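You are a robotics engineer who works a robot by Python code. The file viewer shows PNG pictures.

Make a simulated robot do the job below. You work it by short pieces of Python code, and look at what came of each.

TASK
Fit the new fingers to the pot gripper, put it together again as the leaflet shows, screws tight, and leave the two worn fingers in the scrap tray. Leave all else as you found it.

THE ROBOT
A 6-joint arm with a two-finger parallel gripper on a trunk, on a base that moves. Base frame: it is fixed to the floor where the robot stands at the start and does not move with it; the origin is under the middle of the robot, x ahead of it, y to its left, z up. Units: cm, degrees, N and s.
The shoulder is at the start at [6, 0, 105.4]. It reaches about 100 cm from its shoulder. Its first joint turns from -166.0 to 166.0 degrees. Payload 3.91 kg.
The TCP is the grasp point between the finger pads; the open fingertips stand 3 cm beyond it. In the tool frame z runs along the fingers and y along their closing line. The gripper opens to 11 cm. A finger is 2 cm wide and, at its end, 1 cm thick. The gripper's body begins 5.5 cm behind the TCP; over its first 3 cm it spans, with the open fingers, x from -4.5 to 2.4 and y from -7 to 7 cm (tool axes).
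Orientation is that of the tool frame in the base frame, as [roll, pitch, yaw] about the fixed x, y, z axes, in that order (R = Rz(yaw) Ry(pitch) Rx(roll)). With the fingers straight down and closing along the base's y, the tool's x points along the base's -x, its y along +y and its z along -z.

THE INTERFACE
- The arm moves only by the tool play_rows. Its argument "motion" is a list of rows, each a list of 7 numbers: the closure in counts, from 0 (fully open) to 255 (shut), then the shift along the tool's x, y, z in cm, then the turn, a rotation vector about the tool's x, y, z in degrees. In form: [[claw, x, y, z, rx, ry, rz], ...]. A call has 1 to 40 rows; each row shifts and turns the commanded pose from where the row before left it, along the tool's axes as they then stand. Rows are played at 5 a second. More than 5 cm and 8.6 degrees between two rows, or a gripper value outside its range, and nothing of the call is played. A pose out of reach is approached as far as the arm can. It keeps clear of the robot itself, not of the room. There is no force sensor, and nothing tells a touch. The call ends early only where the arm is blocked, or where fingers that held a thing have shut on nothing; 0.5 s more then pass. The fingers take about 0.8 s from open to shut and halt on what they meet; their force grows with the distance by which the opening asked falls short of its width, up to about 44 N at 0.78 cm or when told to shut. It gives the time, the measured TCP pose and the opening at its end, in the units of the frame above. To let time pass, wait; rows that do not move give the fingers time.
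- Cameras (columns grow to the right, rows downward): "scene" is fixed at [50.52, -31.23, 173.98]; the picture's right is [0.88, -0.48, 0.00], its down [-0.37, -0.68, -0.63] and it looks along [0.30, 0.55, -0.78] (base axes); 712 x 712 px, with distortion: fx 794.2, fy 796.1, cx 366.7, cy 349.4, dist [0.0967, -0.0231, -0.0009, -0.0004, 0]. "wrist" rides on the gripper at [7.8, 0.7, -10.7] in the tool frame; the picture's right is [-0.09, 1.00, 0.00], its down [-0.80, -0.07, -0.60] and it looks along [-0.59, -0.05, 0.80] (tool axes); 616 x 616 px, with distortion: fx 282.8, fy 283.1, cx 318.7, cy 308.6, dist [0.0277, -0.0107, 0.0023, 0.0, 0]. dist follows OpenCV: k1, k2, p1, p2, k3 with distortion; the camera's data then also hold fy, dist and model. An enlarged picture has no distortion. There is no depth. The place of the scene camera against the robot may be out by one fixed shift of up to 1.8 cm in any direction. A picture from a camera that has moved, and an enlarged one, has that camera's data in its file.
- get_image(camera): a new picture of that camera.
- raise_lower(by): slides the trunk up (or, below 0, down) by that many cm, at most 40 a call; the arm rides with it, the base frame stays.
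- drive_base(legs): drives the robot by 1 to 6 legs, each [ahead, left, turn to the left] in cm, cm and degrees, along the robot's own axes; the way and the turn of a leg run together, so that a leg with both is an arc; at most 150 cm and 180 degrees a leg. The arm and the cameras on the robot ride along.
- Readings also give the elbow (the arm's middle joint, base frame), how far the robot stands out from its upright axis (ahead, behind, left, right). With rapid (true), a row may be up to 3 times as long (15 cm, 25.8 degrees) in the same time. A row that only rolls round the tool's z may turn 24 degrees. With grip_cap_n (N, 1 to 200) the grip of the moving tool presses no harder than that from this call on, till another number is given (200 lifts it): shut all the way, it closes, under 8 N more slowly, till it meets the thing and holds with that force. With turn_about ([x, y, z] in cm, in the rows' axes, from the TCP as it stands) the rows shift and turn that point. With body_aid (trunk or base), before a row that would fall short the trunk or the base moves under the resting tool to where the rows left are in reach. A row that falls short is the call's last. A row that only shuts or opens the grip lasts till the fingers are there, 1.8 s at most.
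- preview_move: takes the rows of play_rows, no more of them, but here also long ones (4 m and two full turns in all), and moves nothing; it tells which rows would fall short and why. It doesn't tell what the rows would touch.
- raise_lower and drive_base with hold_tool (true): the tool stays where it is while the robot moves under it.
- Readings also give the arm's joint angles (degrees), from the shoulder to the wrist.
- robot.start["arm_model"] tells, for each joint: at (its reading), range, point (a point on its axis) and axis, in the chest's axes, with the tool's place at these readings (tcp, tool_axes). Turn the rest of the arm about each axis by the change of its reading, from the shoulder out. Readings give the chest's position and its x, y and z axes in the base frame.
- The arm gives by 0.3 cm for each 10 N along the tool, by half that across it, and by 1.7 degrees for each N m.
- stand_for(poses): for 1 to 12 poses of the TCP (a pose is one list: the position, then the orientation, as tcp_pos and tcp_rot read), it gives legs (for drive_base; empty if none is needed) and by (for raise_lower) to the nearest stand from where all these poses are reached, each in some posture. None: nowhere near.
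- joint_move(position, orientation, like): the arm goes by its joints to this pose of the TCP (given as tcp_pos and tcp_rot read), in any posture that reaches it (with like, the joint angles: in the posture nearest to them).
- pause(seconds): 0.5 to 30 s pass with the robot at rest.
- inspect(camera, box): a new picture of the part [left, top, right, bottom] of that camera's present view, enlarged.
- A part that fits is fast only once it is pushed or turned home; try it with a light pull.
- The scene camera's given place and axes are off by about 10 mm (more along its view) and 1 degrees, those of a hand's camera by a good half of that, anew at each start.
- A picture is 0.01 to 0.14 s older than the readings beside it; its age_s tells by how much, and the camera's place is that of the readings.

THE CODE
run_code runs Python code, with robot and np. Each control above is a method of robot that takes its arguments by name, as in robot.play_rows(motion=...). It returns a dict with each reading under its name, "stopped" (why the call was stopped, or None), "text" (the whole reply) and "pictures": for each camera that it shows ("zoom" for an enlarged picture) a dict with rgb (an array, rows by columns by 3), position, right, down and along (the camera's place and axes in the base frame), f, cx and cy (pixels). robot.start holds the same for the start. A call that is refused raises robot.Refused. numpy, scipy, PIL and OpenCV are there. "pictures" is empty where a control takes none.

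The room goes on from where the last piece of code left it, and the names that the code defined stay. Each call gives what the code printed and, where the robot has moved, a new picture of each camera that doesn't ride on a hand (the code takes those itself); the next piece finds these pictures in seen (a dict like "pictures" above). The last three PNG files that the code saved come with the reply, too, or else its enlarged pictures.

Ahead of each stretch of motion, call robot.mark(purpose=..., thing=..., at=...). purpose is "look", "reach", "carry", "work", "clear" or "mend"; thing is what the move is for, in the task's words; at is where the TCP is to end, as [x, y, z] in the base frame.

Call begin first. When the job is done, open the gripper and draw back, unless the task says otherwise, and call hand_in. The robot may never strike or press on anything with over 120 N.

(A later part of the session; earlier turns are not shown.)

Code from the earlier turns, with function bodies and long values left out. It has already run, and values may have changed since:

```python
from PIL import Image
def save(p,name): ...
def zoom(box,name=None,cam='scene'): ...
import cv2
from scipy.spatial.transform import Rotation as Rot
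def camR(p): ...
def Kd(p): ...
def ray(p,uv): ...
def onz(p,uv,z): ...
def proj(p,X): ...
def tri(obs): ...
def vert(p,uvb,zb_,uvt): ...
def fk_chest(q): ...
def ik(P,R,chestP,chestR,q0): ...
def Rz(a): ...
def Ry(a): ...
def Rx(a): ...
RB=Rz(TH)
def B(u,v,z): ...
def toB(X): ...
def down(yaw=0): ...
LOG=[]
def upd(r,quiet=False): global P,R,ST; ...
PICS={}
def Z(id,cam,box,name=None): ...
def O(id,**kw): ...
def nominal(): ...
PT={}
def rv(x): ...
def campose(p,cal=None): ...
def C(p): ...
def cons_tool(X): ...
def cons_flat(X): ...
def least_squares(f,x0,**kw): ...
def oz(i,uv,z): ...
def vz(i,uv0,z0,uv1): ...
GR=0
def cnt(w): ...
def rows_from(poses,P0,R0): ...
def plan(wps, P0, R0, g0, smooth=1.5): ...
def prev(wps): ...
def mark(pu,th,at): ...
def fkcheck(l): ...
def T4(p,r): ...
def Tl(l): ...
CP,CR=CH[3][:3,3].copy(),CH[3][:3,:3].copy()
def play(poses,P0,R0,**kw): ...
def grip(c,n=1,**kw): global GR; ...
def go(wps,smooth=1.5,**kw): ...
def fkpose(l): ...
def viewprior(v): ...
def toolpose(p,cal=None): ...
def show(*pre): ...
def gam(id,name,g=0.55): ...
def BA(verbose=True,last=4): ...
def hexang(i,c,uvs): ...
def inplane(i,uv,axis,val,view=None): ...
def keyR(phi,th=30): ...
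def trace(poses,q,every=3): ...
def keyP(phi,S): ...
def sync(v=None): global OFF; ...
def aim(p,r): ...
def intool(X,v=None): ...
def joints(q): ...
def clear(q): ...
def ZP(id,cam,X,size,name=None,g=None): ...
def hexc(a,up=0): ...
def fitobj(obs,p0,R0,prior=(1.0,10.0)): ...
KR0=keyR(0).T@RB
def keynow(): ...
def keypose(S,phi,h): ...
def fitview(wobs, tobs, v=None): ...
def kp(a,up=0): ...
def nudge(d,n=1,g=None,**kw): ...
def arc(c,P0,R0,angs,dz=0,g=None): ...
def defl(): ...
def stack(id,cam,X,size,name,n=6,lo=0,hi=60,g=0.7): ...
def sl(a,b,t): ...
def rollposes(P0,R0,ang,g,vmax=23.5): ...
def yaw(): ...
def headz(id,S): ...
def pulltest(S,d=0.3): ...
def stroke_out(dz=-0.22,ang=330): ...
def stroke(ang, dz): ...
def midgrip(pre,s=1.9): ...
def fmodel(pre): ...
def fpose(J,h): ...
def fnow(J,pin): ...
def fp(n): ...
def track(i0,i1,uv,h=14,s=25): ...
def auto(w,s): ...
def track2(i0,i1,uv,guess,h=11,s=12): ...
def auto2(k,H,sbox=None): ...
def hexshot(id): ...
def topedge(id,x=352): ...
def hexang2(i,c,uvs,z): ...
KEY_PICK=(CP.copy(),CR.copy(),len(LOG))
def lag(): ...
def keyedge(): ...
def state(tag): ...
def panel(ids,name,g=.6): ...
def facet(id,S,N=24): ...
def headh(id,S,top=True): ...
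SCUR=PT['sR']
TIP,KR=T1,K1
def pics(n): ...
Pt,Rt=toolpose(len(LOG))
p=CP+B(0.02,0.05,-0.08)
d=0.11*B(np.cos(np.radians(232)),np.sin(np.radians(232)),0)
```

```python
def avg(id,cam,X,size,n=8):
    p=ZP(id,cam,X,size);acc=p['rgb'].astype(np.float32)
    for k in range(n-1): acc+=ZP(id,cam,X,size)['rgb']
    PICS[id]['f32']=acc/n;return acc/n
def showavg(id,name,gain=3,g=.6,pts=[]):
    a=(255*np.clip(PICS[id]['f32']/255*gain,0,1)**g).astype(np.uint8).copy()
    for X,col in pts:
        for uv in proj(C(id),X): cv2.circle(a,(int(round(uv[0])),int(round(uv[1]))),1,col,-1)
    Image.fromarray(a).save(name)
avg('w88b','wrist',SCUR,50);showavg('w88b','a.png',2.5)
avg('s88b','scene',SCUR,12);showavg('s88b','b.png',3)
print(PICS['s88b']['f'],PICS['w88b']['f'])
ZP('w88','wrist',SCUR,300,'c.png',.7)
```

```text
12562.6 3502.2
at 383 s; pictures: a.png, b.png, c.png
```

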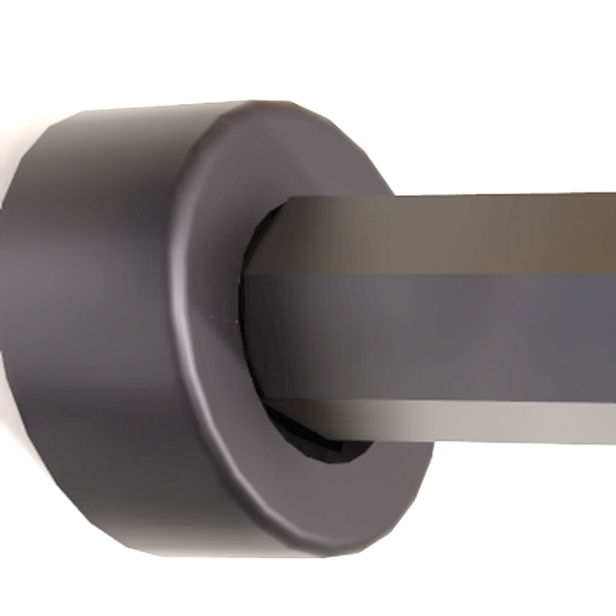

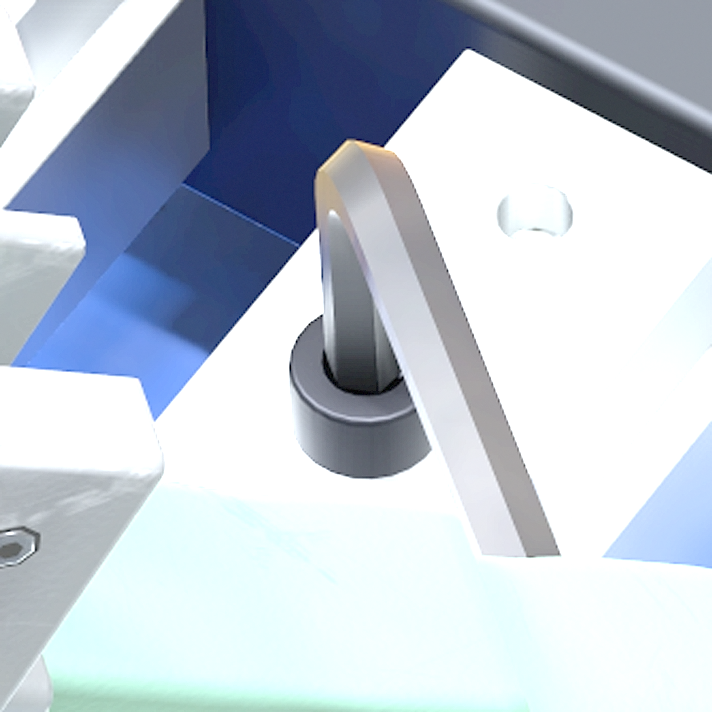

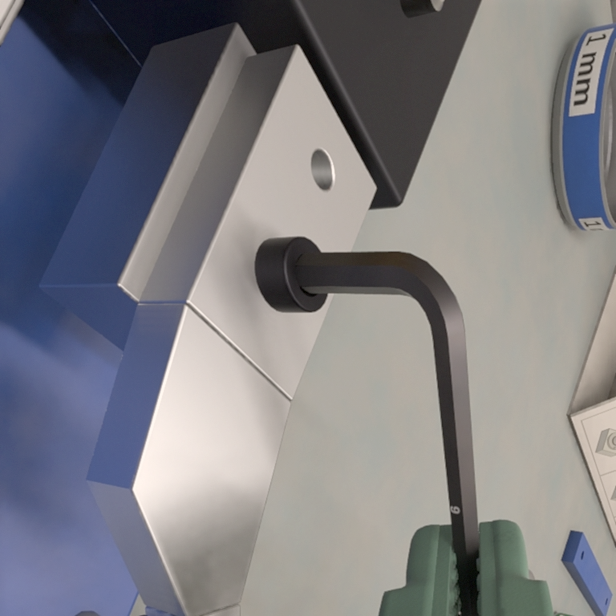

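```python
nudge([0,0,0.14],2);keynow();defl();pics(89)
```

```text
t 383.7 B [ 76.25  -18.126  93.24 ] rotB [  61.7   -0.5 -129.4] w 0.49 q [16.1, 45.7, 0.0, 128.9, -155.5, 56.7, -93.1] stop None
 rows 2 err [-0.235 -0.002  0.161] [ 0.208 -0.738 -0.359]
tip [ 81.668 -14.256  89.092] rot [   0.533    0.79  -128.231]
defl [-0.288  0.078  0.164] [ 0.25  -0.709 -0.368] phi cmd 232.12923435098006
0 [393.2 433.5] [291.6 380.6]
60 [353.1 426.7] [255.6 359.8]
120 [340.8 394.9] [242.2 299.2]
180 [368.5 370.1] [266.3 261. ]
240 [408.4 376.8] [302.3 284.5]
300 [420.9 408.5] [314.2 343.5]
[[367.706 390.637]] [[278.355 310.696]]
at 384 s; pictures: scene, b.png, c.png
```

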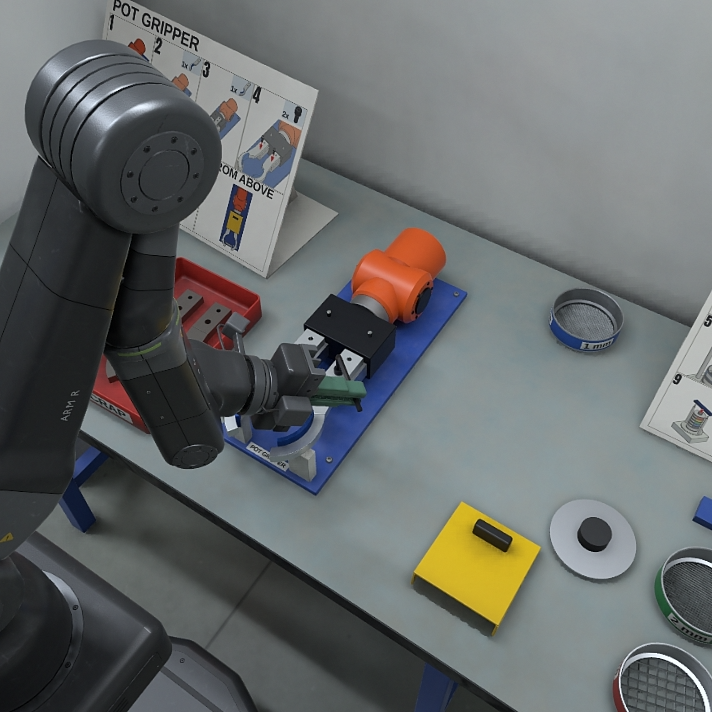

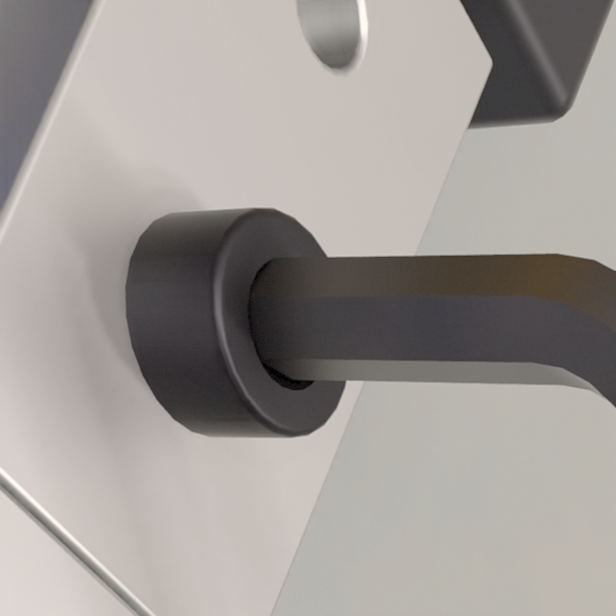

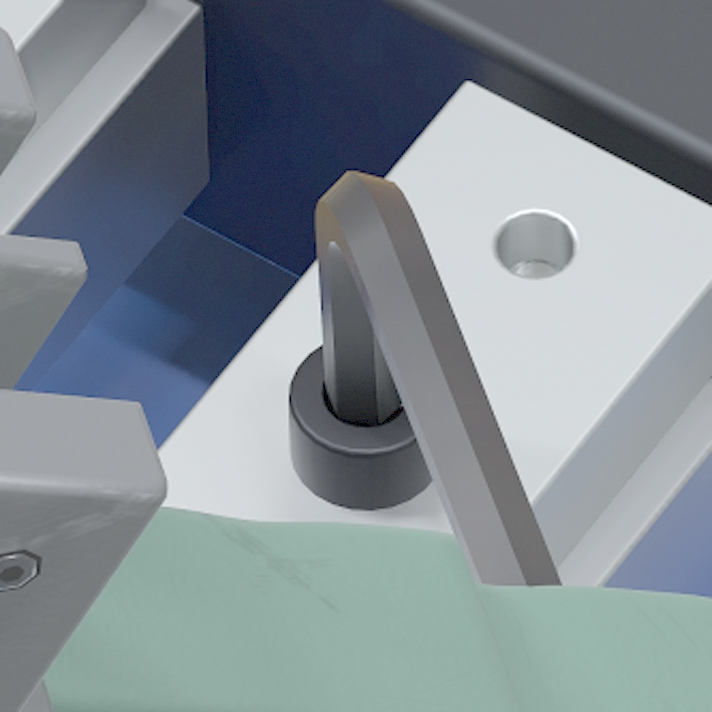

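```python
avg('w89b','wrist',SCUR,50);showavg('w89b','a.png',2.5)
avg('s89b','scene',SCUR,12);a=PICS['s89b']['f32'][280:460,276:456];Image.fromarray((255*np.clip(a/255*3,0,1)**.6).astype(np.uint8)).resize((720,720),Image.BICUBIC).save('b.png')
ZP('w89','wrist',SCUR,300,'c.png',.7)
```

```text
at 384 s; pictures: a.png, b.png, c.png
```

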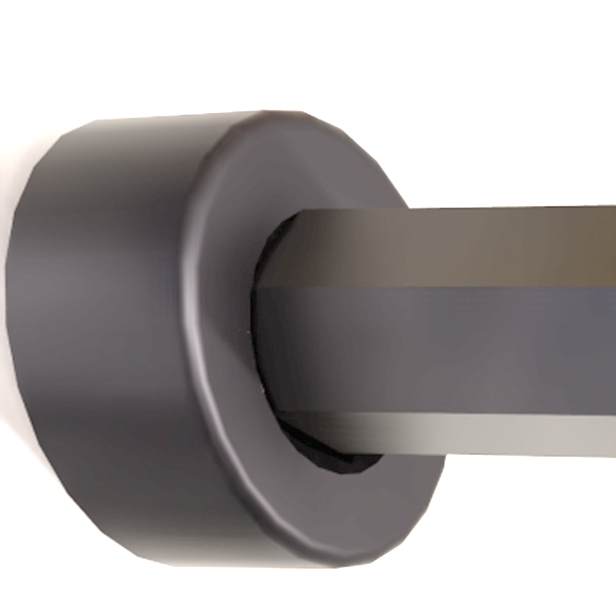

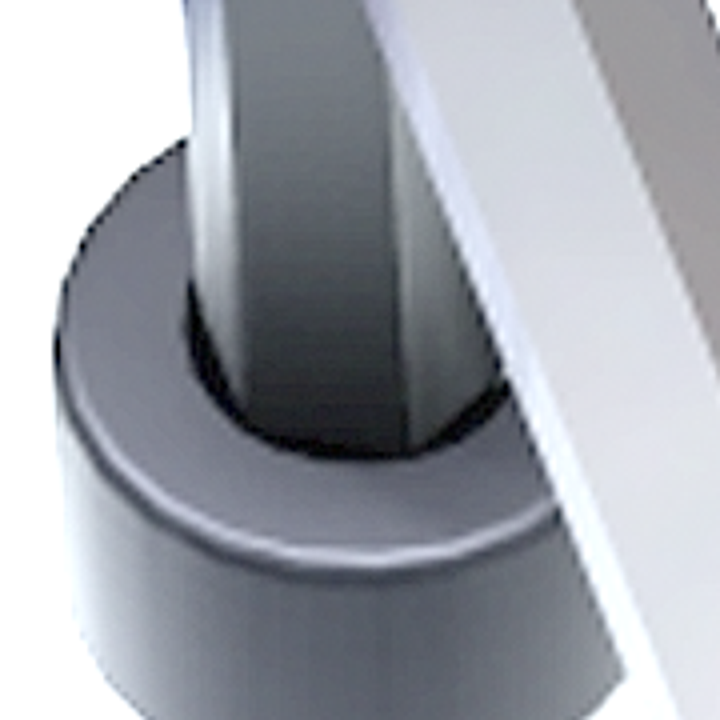

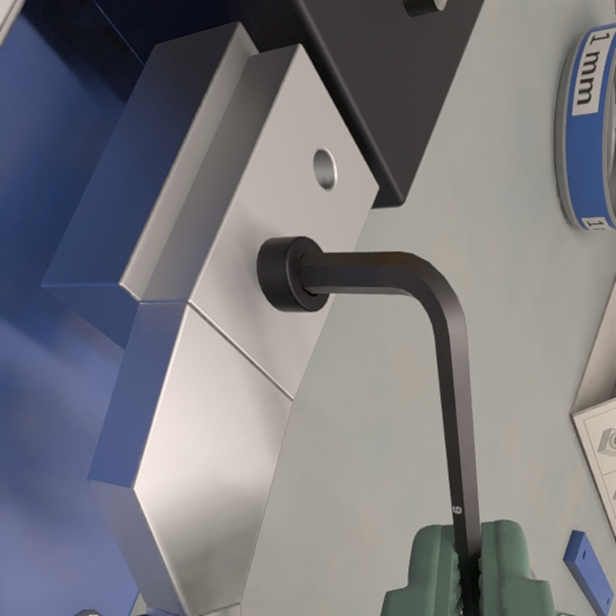

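```python
d=0.09*B(np.cos(np.radians(258)),np.sin(np.radians(258)),0)
nudge(d,2);keynow();defl();pics(90);avg('w90b','wrist',SCUR,50);showavg('w90b','a.png',2.5)
```

```text
t 384.2 B [ 76.232 -18.139  93.18 ] rotB [  61.5   -0.6 -129.2] w 0.49 q [16.2, 45.7, 0.0, 128.9, -155.6, 56.6, -93.2] stop None
 rows 2 err [-0.234  0.074  0.101] [ 0.258 -0.52  -0.162]
tip [ 81.596 -14.286  89.09 ] rot [   0.377    0.688 -128.106]
defl [-0.347  0.107  0.237] [ 0.235 -0.556 -0.313] phi cmd 232.12923435098006
0 [391.4 440.9] [285.4 392.8]
60 [351.2 434.1] [249.4 372. ]
120 [338.8 402.4] [236.  311.4]
180 [366.5 377.6] [260.1 273.2]
240 [406.5 384.3] [296.1 296.7]
300 [419.  415.9] [308.  355.7]
[[367.706 390.637]] [[273.526 309.853]]
at 384 s; pictures: scene, b.png, c.png, a.png
```

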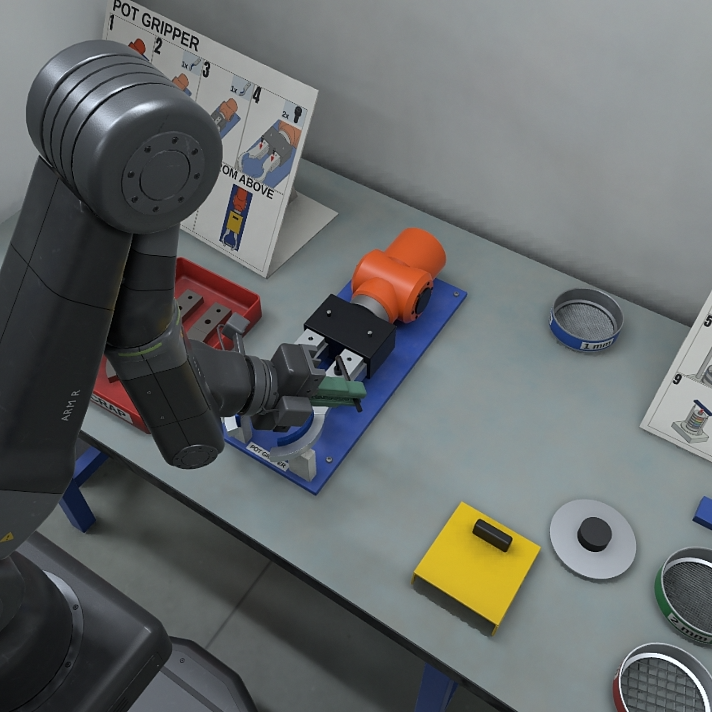

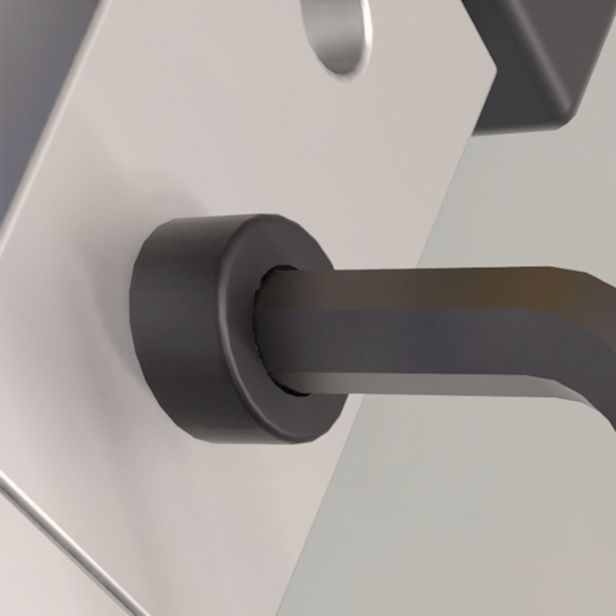

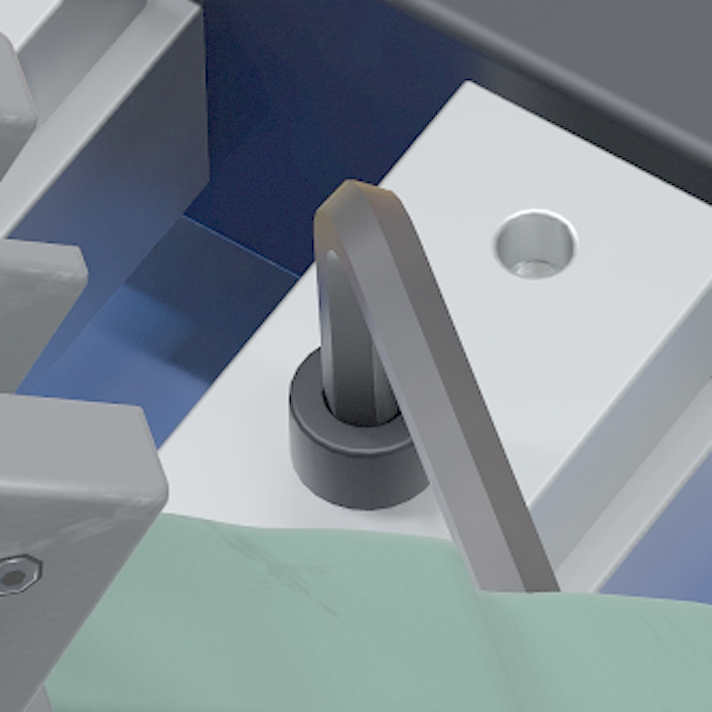

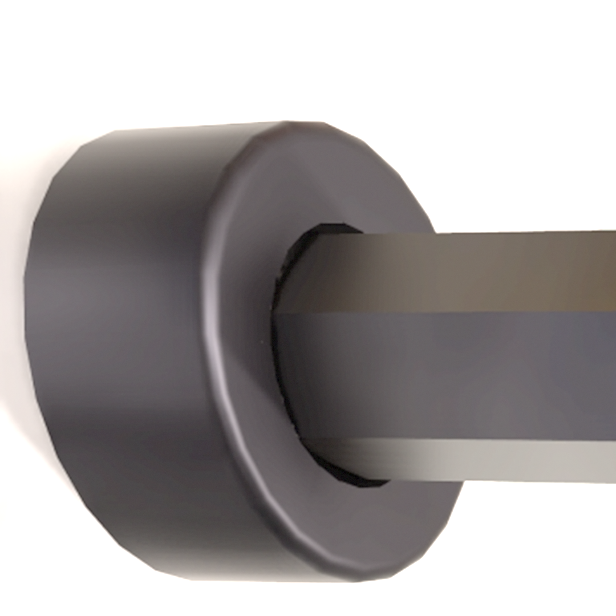

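```python
nudge(B(0.06,0.02,-0.38),3);keynow();defl();pics(91)
```

```text
t 384.9 B [ 76.313 -18.284  92.87 ] rotB [  61.2   -1.  -129.2] w 0.49 q [16.4, 46.1, 0.0, 128.6, -155.8, 56.4, -93.6] stop None
 rows 3 err [-0.214 -0.092  0.171] [ 0.137 -0.035 -0.166]
tip [ 81.645 -14.416  88.735] rot [   0.08     0.293 -128.014]
defl [-0.329 -0.019  0.341] [ 0.098 -0.086 -0.12 ] phi cmd 232.12923435098006
0 [407.9 468.5] [261. 405.]
60 [367.8 461.8] [225.  384.2]
120 [355.3 430.3] [211.6 323.6]
180 [382.8 405.6] [235.7 285.4]
240 [422.8 412.3] [271.7 308.9]
300 [435.3 443.7] [283.6 367.9]
[[367.706 390.637]] [[275.778 311.592]]
at 385 s; pictures: scene, b.png, c.png
```

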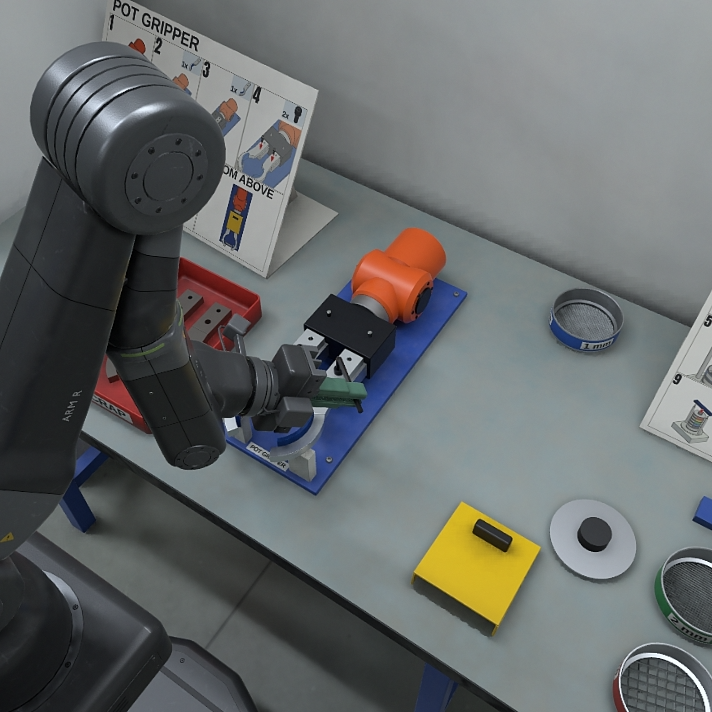

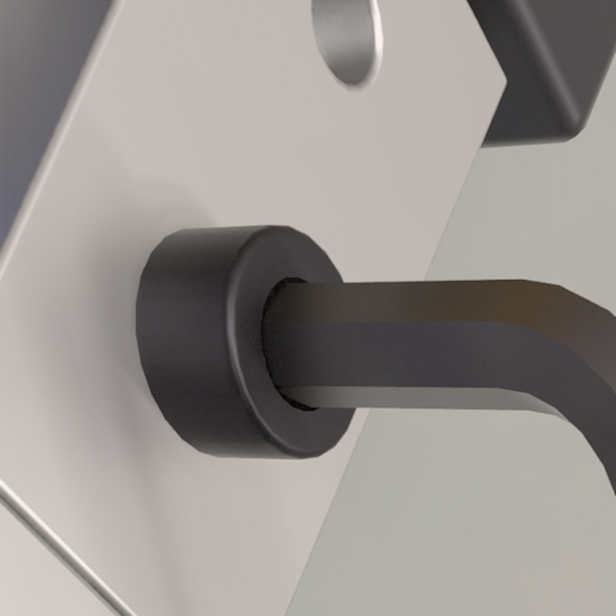

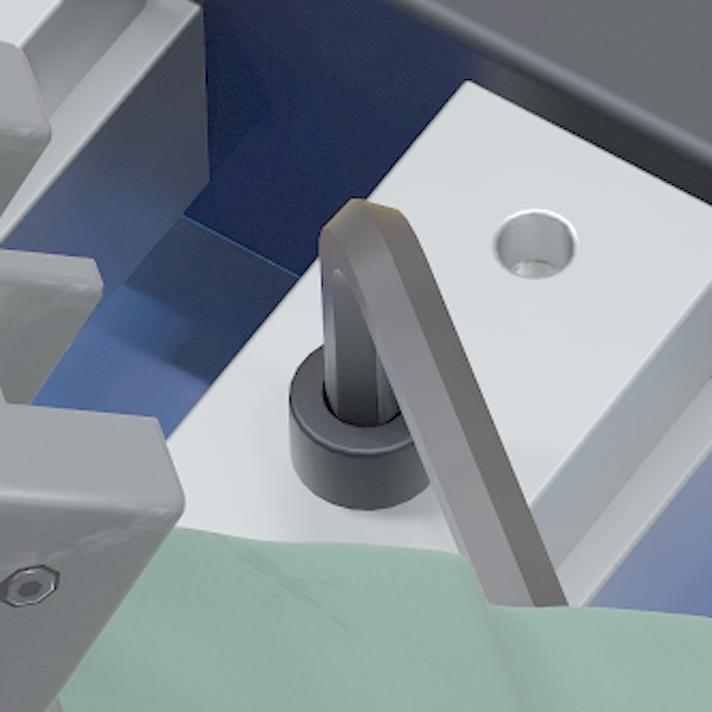

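```python
fitview([('w91a','sR',(295,342))],[]);Pt,Rt=toolpose(len(LOG));print(toB(Pt+Rt@TIP-SCUR))
state('r0')
AX=CP+CR@TIP;P0R,R0R=CP.copy(),CR.copy()
ps=arc(AX,CP,CR,-np.array([2,5,9,13,17,21,25,29,33,37,41,44,46]),dz=-0.08)
mark('work','tighten the right screw with the hex key',ps[-1][0])
r=play(ps,CP,CR);state('r1');defl();gam('r1s','a.png',.6)
ZP('sRz','scene',SCUR,40,'b.png',.45);print(facet('sRz',SCUR));gam('r1','c.png',.6)
```

```text
res [-0.  -0.1] [-0.004  0.139 -0.053  0.001  0.003 -0.   ]
off [-0.157  0.052  0.177] [ 0.135 -0.008 -0.116]
[ 0.08  -0.116 -0.533]
r0 lag [ 0.134 -0.008 -0.119] [-0.329 -0.019  0.341] w 0.49
t 387.9 B [ 75.018 -13.453  92.82 ] rotB [  62.    -1.3 -175.3] w 0.49 q [-15.8, 50.5, 0.0, 113.2, -71.0, 66.3, -108.9] stop None
 rows 13 err [-0.346 -0.293  0.201] [-0.752  0.109 -0.25 ]
r1 lag [-0.75   0.086 -0.242] [-0.447 -0.236  0.3  ] w 0.49
defl [-0.447 -0.236  0.3  ] [-0.733  0.047 -0.212] phi cmd 186.12923435098003
(20, np.float64(14.4), 20, np.float64(0.655))
at 388 s; pictures: scene, a.png, b.png, c.png
```

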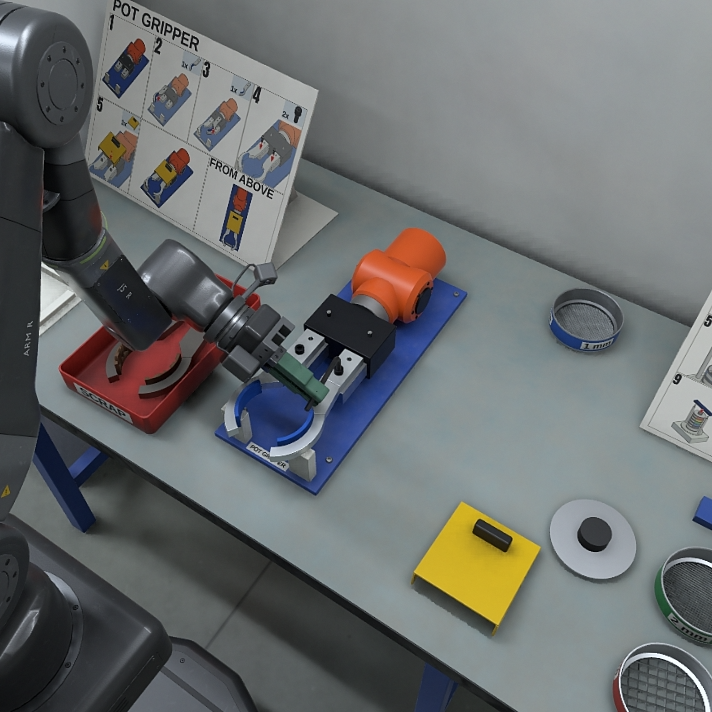

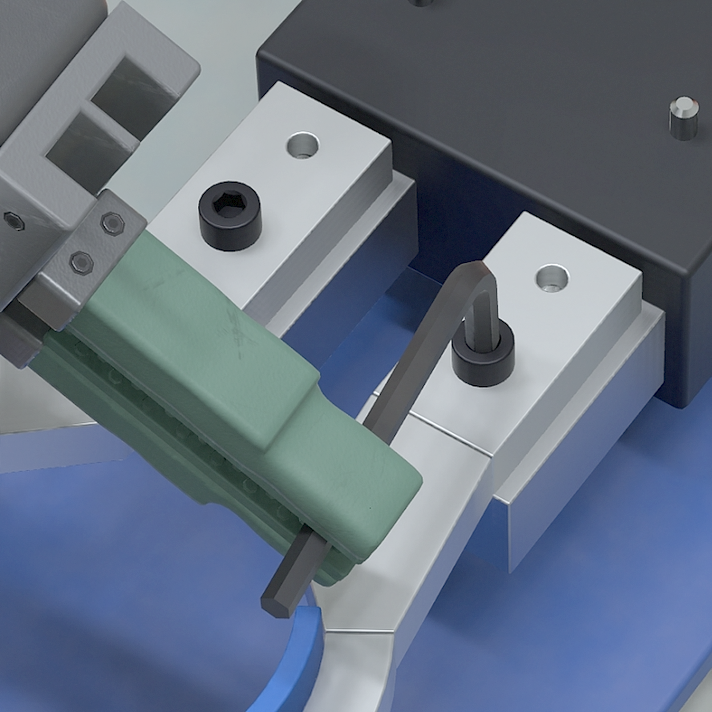

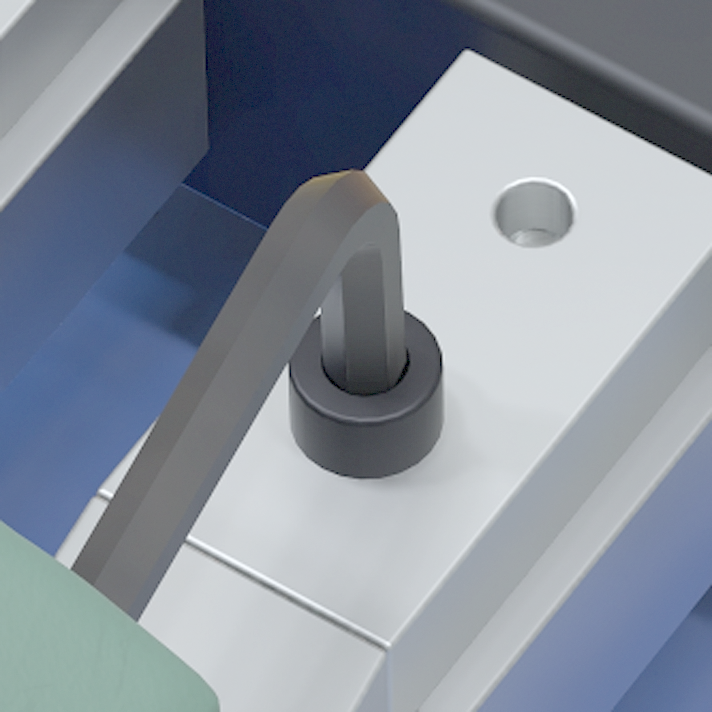

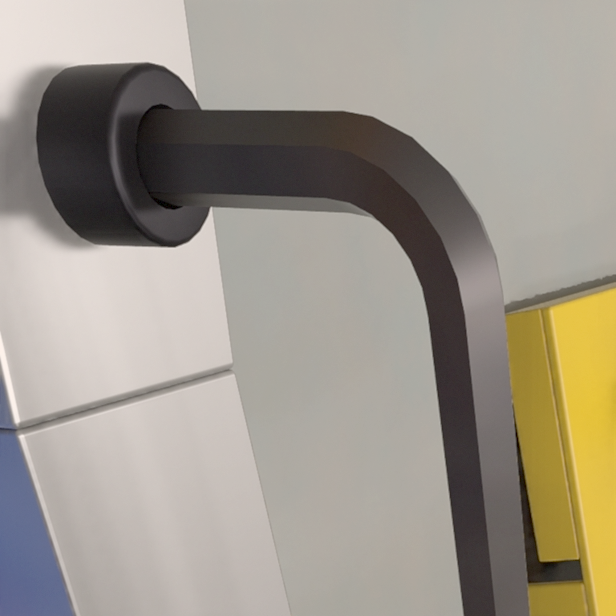

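```python
ps=arc(AX,CP,CR,-np.array([2,5,8,11,14,17,20,22,24,25]),dz=-0.03)
mark('work','tighten the right screw with the hex key',ps[-1][0])
r=play(ps,CP,CR);state('r2');defl();gam('r2s','a.png',.6)
for k in range(3): ZP('sRz','scene',SCUR,40,'b.png',.45);print(facet('sRz',SCUR))
panel(['r0','r1','r2'],'c.png')
```

```text
t 390.3 B [ 75.969 -11.012  92.8  ] rotB [ 61.9  -1.8 160.3] w 0.5 q [-17.5, 55.2, 0.0, 95.6, -44.8, 81.5, -115.0] stop None
 rows 10 err [-0.49  -0.495  0.211] [-0.374  0.85   0.351]
r2 lag [-0.352  0.811  0.361] [-0.663 -0.476  0.192] w 0.5
defl [-0.663 -0.476  0.192] [-0.305  0.827  0.337] phi cmd 161.12923435098003
(19, np.float64(7.8), 20, np.float64(0.655))
(19, np.float64(7.8), 20, np.float64(0.655))
(19, np.float64(7.8), 20, np.float64(0.655))
at 390 s; pictures: scene, a.png, b.png, c.png
```

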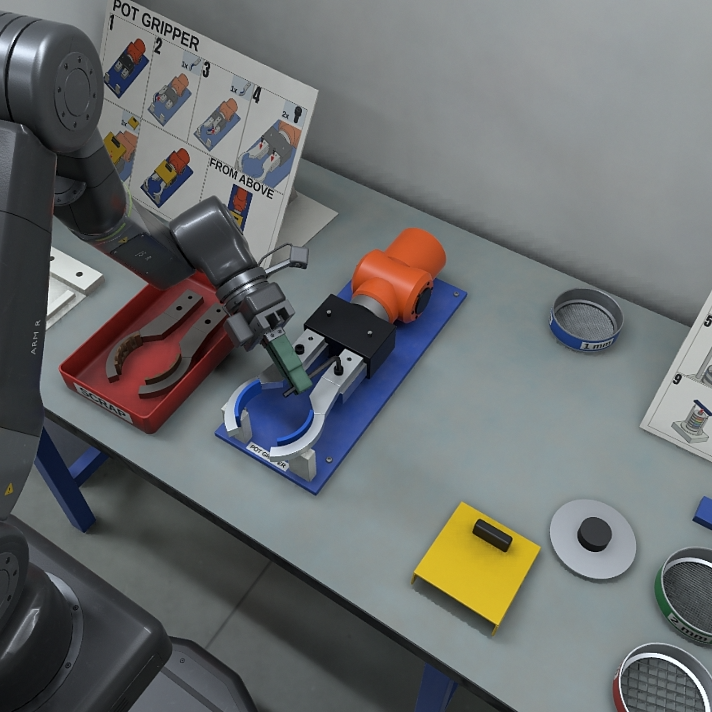

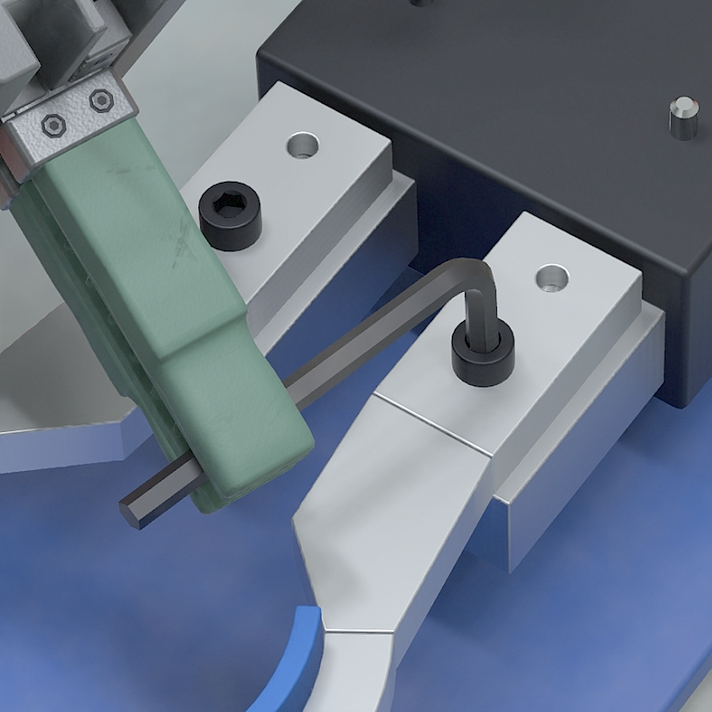

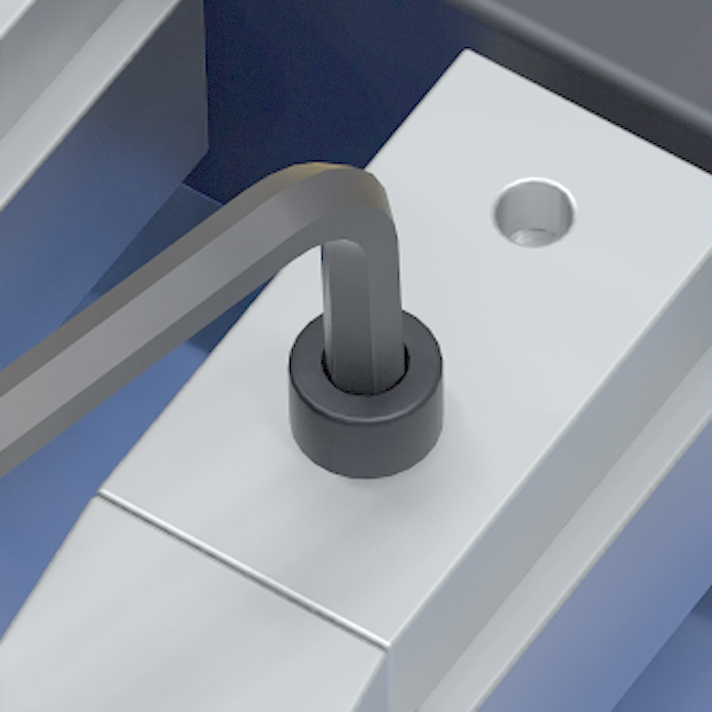

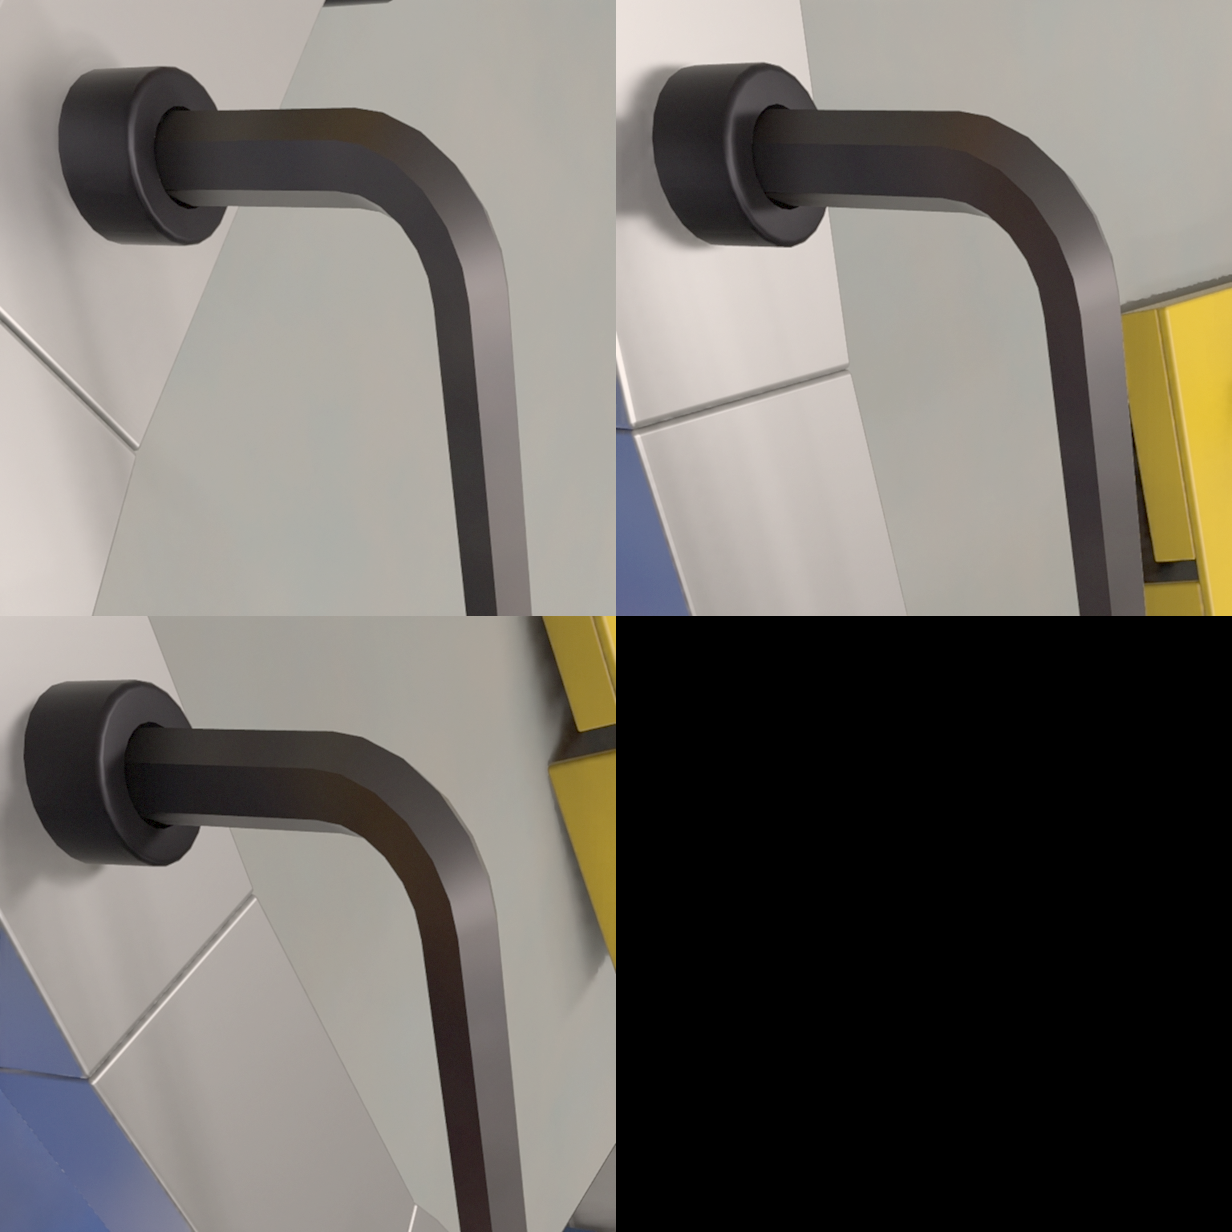

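```python
ps=arc(AX,CP,CR,np.array([3,7,10,11.5]))
p,r_,g=ps[-1]
ps+=[(p+[0,0,z],r_,g) for z in (0.15,0.4,0.8,1.3,1.7)]
mark('clear','hex key out of the right screw',ps[-1][0])
r=play(ps,CP,CR);state('r3');defl();gam('r3s','a.png',.6)
ZP('sRz','scene',SCUR,40,'b.png',.45);print(facet('sRz',SCUR));ZP('sLz','scene',PT['sL'],40);print(facet('sLz',PT['sL']))
panel(['r0','r3'],'c.png')
```

```text
t 393.2 B [ 75.569 -11.671  94.12 ] rotB [ 60.9  -1.  171. ] w 0.49 q [-17.8, 50.6, 0.0, 103.8, -54.1, 74.5, -114.6] stop None
 rows 9 err [-0.243  0.001 -0.169] [ 0.336 -0.181 -0.472]
r3 lag [ 0.2   -0.233 -0.415] [-0.423  0.076  0.032] w 0.49
defl [-0.423  0.076  0.032] [ 0.192 -0.268 -0.357] phi cmd 172.62923435098003
(20, np.float64(7.7), 20, np.float64(0.655))
(47, np.float64(11.7), 276, np.float64(0.658))
at 393 s; pictures: scene, a.png, b.png, c.png
```

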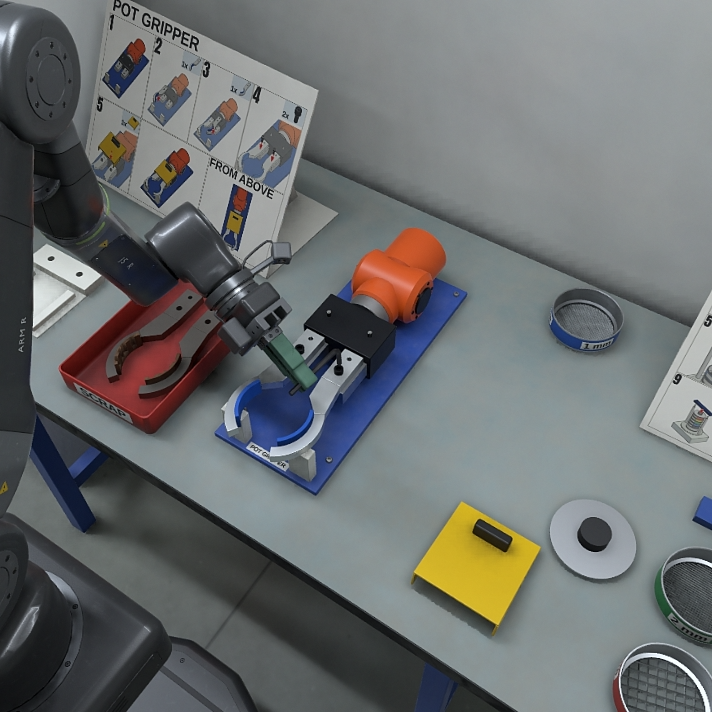

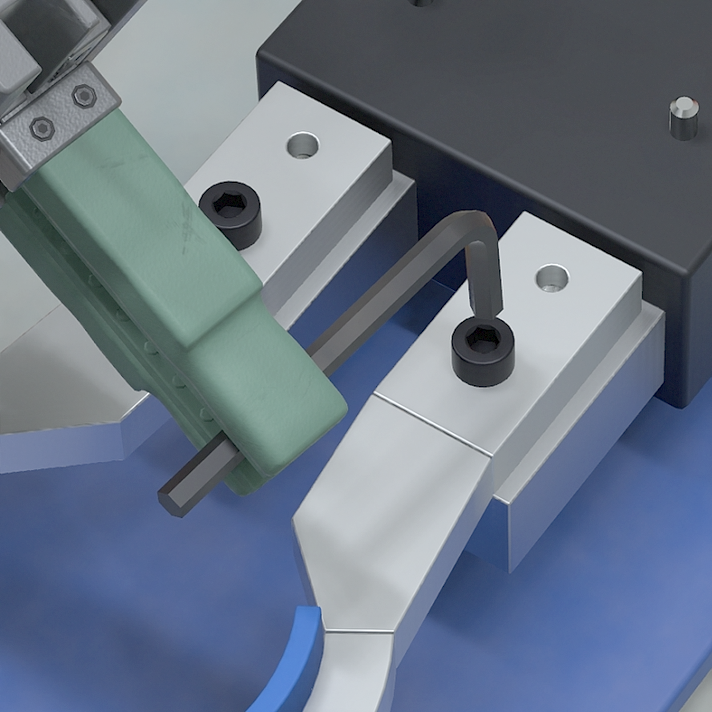

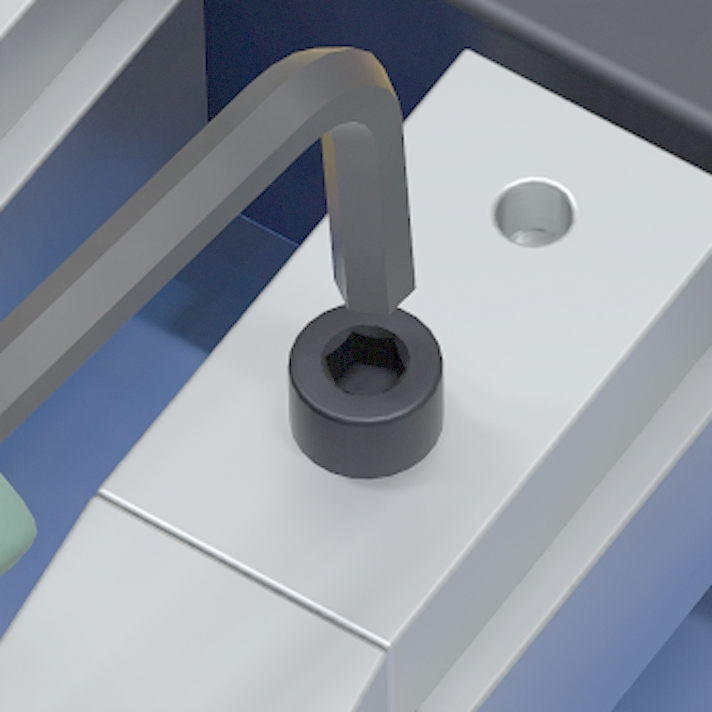

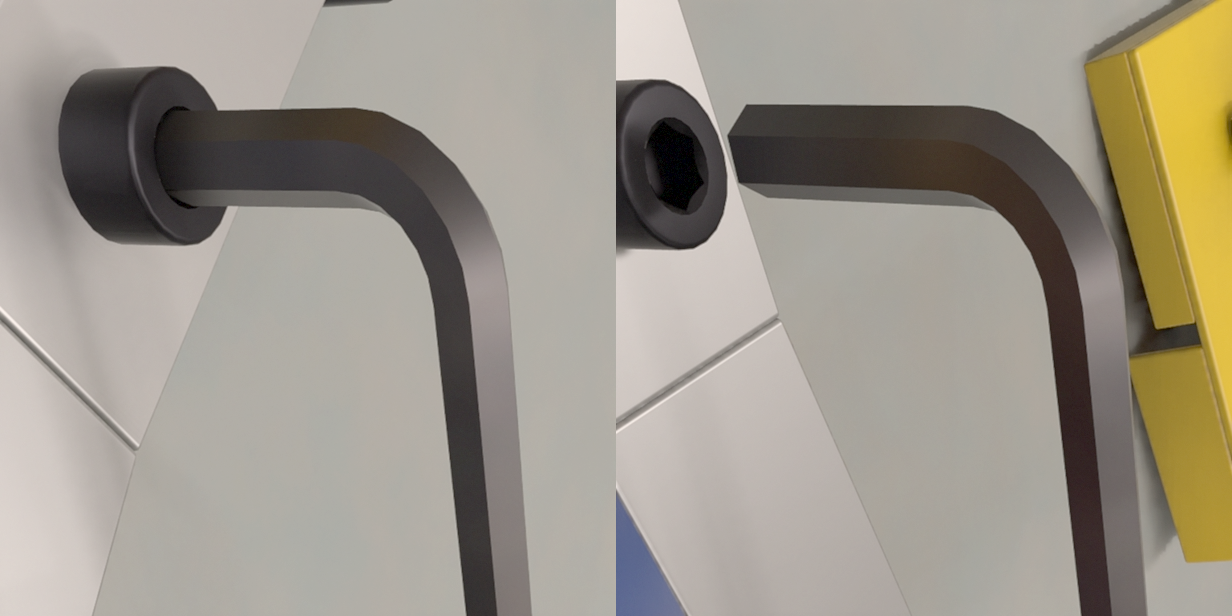

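```python
ZP('w92','wrist',SCUR+B(-2,0,0),300,'a.png',.7)
for n in ['nRp','nRsO','nRsI','scrFL','scrFR','sR']: print(n,proj(C('w92'),PT[n])[0].round(1),proj(C('r3'),PT[n])[0].round(1))
for n in ['kSa','kSb','kSc','kLa','kLb','kLc','k6','restRF']: print(n,toB(PT[n]))
print(toB(KEY_PICK[0]),Rot.from_matrix(RB.T@KEY_PICK[1]).as_euler('xyz',degrees=True))
for k,p in PICS.items():
    if p.get('cam')=='wrist' and toB(p['P'])[1]>25: print(k,p['view'],toB(p['P']).round(1),round(p['f']))
```

```text
nRp [182.3  45.6] [-150.9 -216. ]
nRsO [317.9 275. ] [160.  310.1]
nRsI [235.6 329.2] [-28.6 434.6]
scrFL [-81.1 703. ] [-755.2 1292.1]
scrFR [278.2 412.5] [ 69.1 625.8]
sR [274.4 209.1] [ 60.3 158.9]
kSa [74.215 31.49  81.809]
kSb [74.225 31.842 81.791]
kSc [74.26  31.333 81.479]
kLa [70.666 40.527 81.91 ]
kLb [70.335 40.553 81.874]
kLc [70.168 40.544 81.603]
k6 [70.788 35.939 81.822]
restRF [66.979 30.041 80.161]
[69.621 37.384 83.476] [-150.069    0.133  -85.98 ]
w8 10 [67.2 37.1 87.5] 283
w8a 10 [67.2 37.1 87.5] 729
w8b 10 [67.2 37.1 87.5] 876
w8c 10 [67.2 37.1 87.5] 1942
w9 11 [69.4 37.5 83.7] 729
w10 12 [69.5 37.4 83.6] 729
w21 25 [69.5 37.5 83.8] 729
w22 26 [69.6 37.6 83.6] 729
w29 41 [78.7 39.1 87.1] 584
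w29a 41 [78.7 39.1 87.1] 2177
w30a 42 [78.8 39.  85.2] 2177
w31a 43 [78.8 39.  85.2] 2177
w36 53 [78.8 33.  87.1] 584
w36a 53 [78.8 33.  87.1] 2177
w37a 54 [78.8 33.  84.9] 2177
w38a 55 [78.7 32.9 84.8] 2177
w59 78 [78.8 32.9 86.5] 729
w60a 80 [78.9 33.  87.9] 2177
w67 92 [79.  38.9 86.4] 585
w73 105 [68.5 37.4 85.3] 649
w74 106 [69.6 37.4 83.7] 729
w75 107 [69.6 37.4 83.7] 729
at 393 s; pictures: a.png
```

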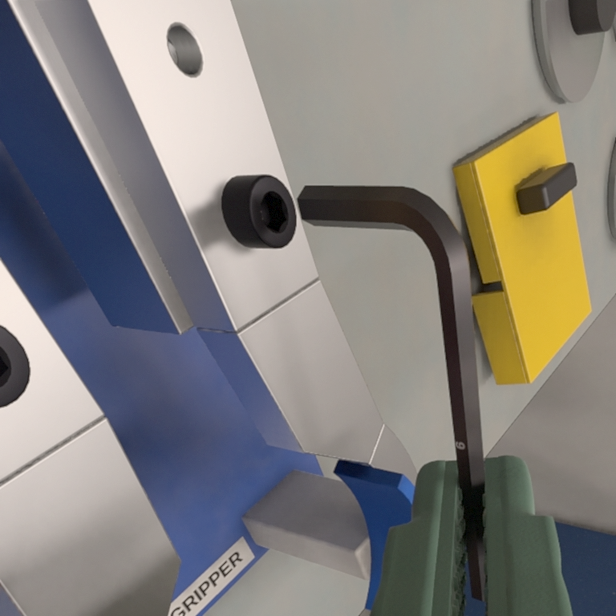

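```python
fitview([('w92','nRp',(185,50)),('w92','nRsO',(319,280)),('w92','nRsI',(238,334)),('r3','sR',(61,166))],[])
obs=[('r3',hexc(120),(112,134)),('r3',hexc(60),(122,181)),('r3',hexc(180),(131,104)),('r3',hexc(0),(150,197)),
('r3',[hexc(180),hexc(180,2)],(350,106)),('r3',[hexc(60),hexc(60,2)],(325,191)),('w92',[4.47,-.3,3.17],(460,446)),
('sRz',hexc(0),(347,310)),('sRz',hexc(300),(388,313)),('sRz',hexc(240),(415,288)),('r3s',[9.09,0,2.824],(180,518))]
T1,K1=fitobj(obs,TIP,KR);print(T1,Rot.from_matrix(KR0.T@K1).as_rotvec(degrees=True))
print('bend',T1+K1@[0,0,3.17],'at grip',T1+K1@[6.45,0,3.17],'end',T1+K1@[9.09,0,3.17])
panel(['w8','w8a','w73','w74'],'a.png',.8)
```

```text
res [-1.5 -0.1 -0.3 -2.  -1.4 -1.4  1.5  1.3] [ 0.066 -0.01  -0.035  0.     0.019  0.007]
off [-0.235 -0.036 -0.109] [ 0.199 -0.248 -0.401]
fit res [-1.1  1.   0.4  1.4 -1.1 -0.6  1.5 -0.2  1.   0.1  0.3 -0.1  1.  -0.6
  0.8 -0.1  0.4 -0.7 -1.5  1.2] d [ 0.085  0.054 -0.292  2.091  0.798  2.654]
[ 6.552 -2.723  3.177] [0.968 2.15  3.771]
bend [ 6.431 -0.005  1.551] at grip [-0.     0.002  2.039] end [-2.633  0.004  2.239]
at 393 s; pictures: a.png
```

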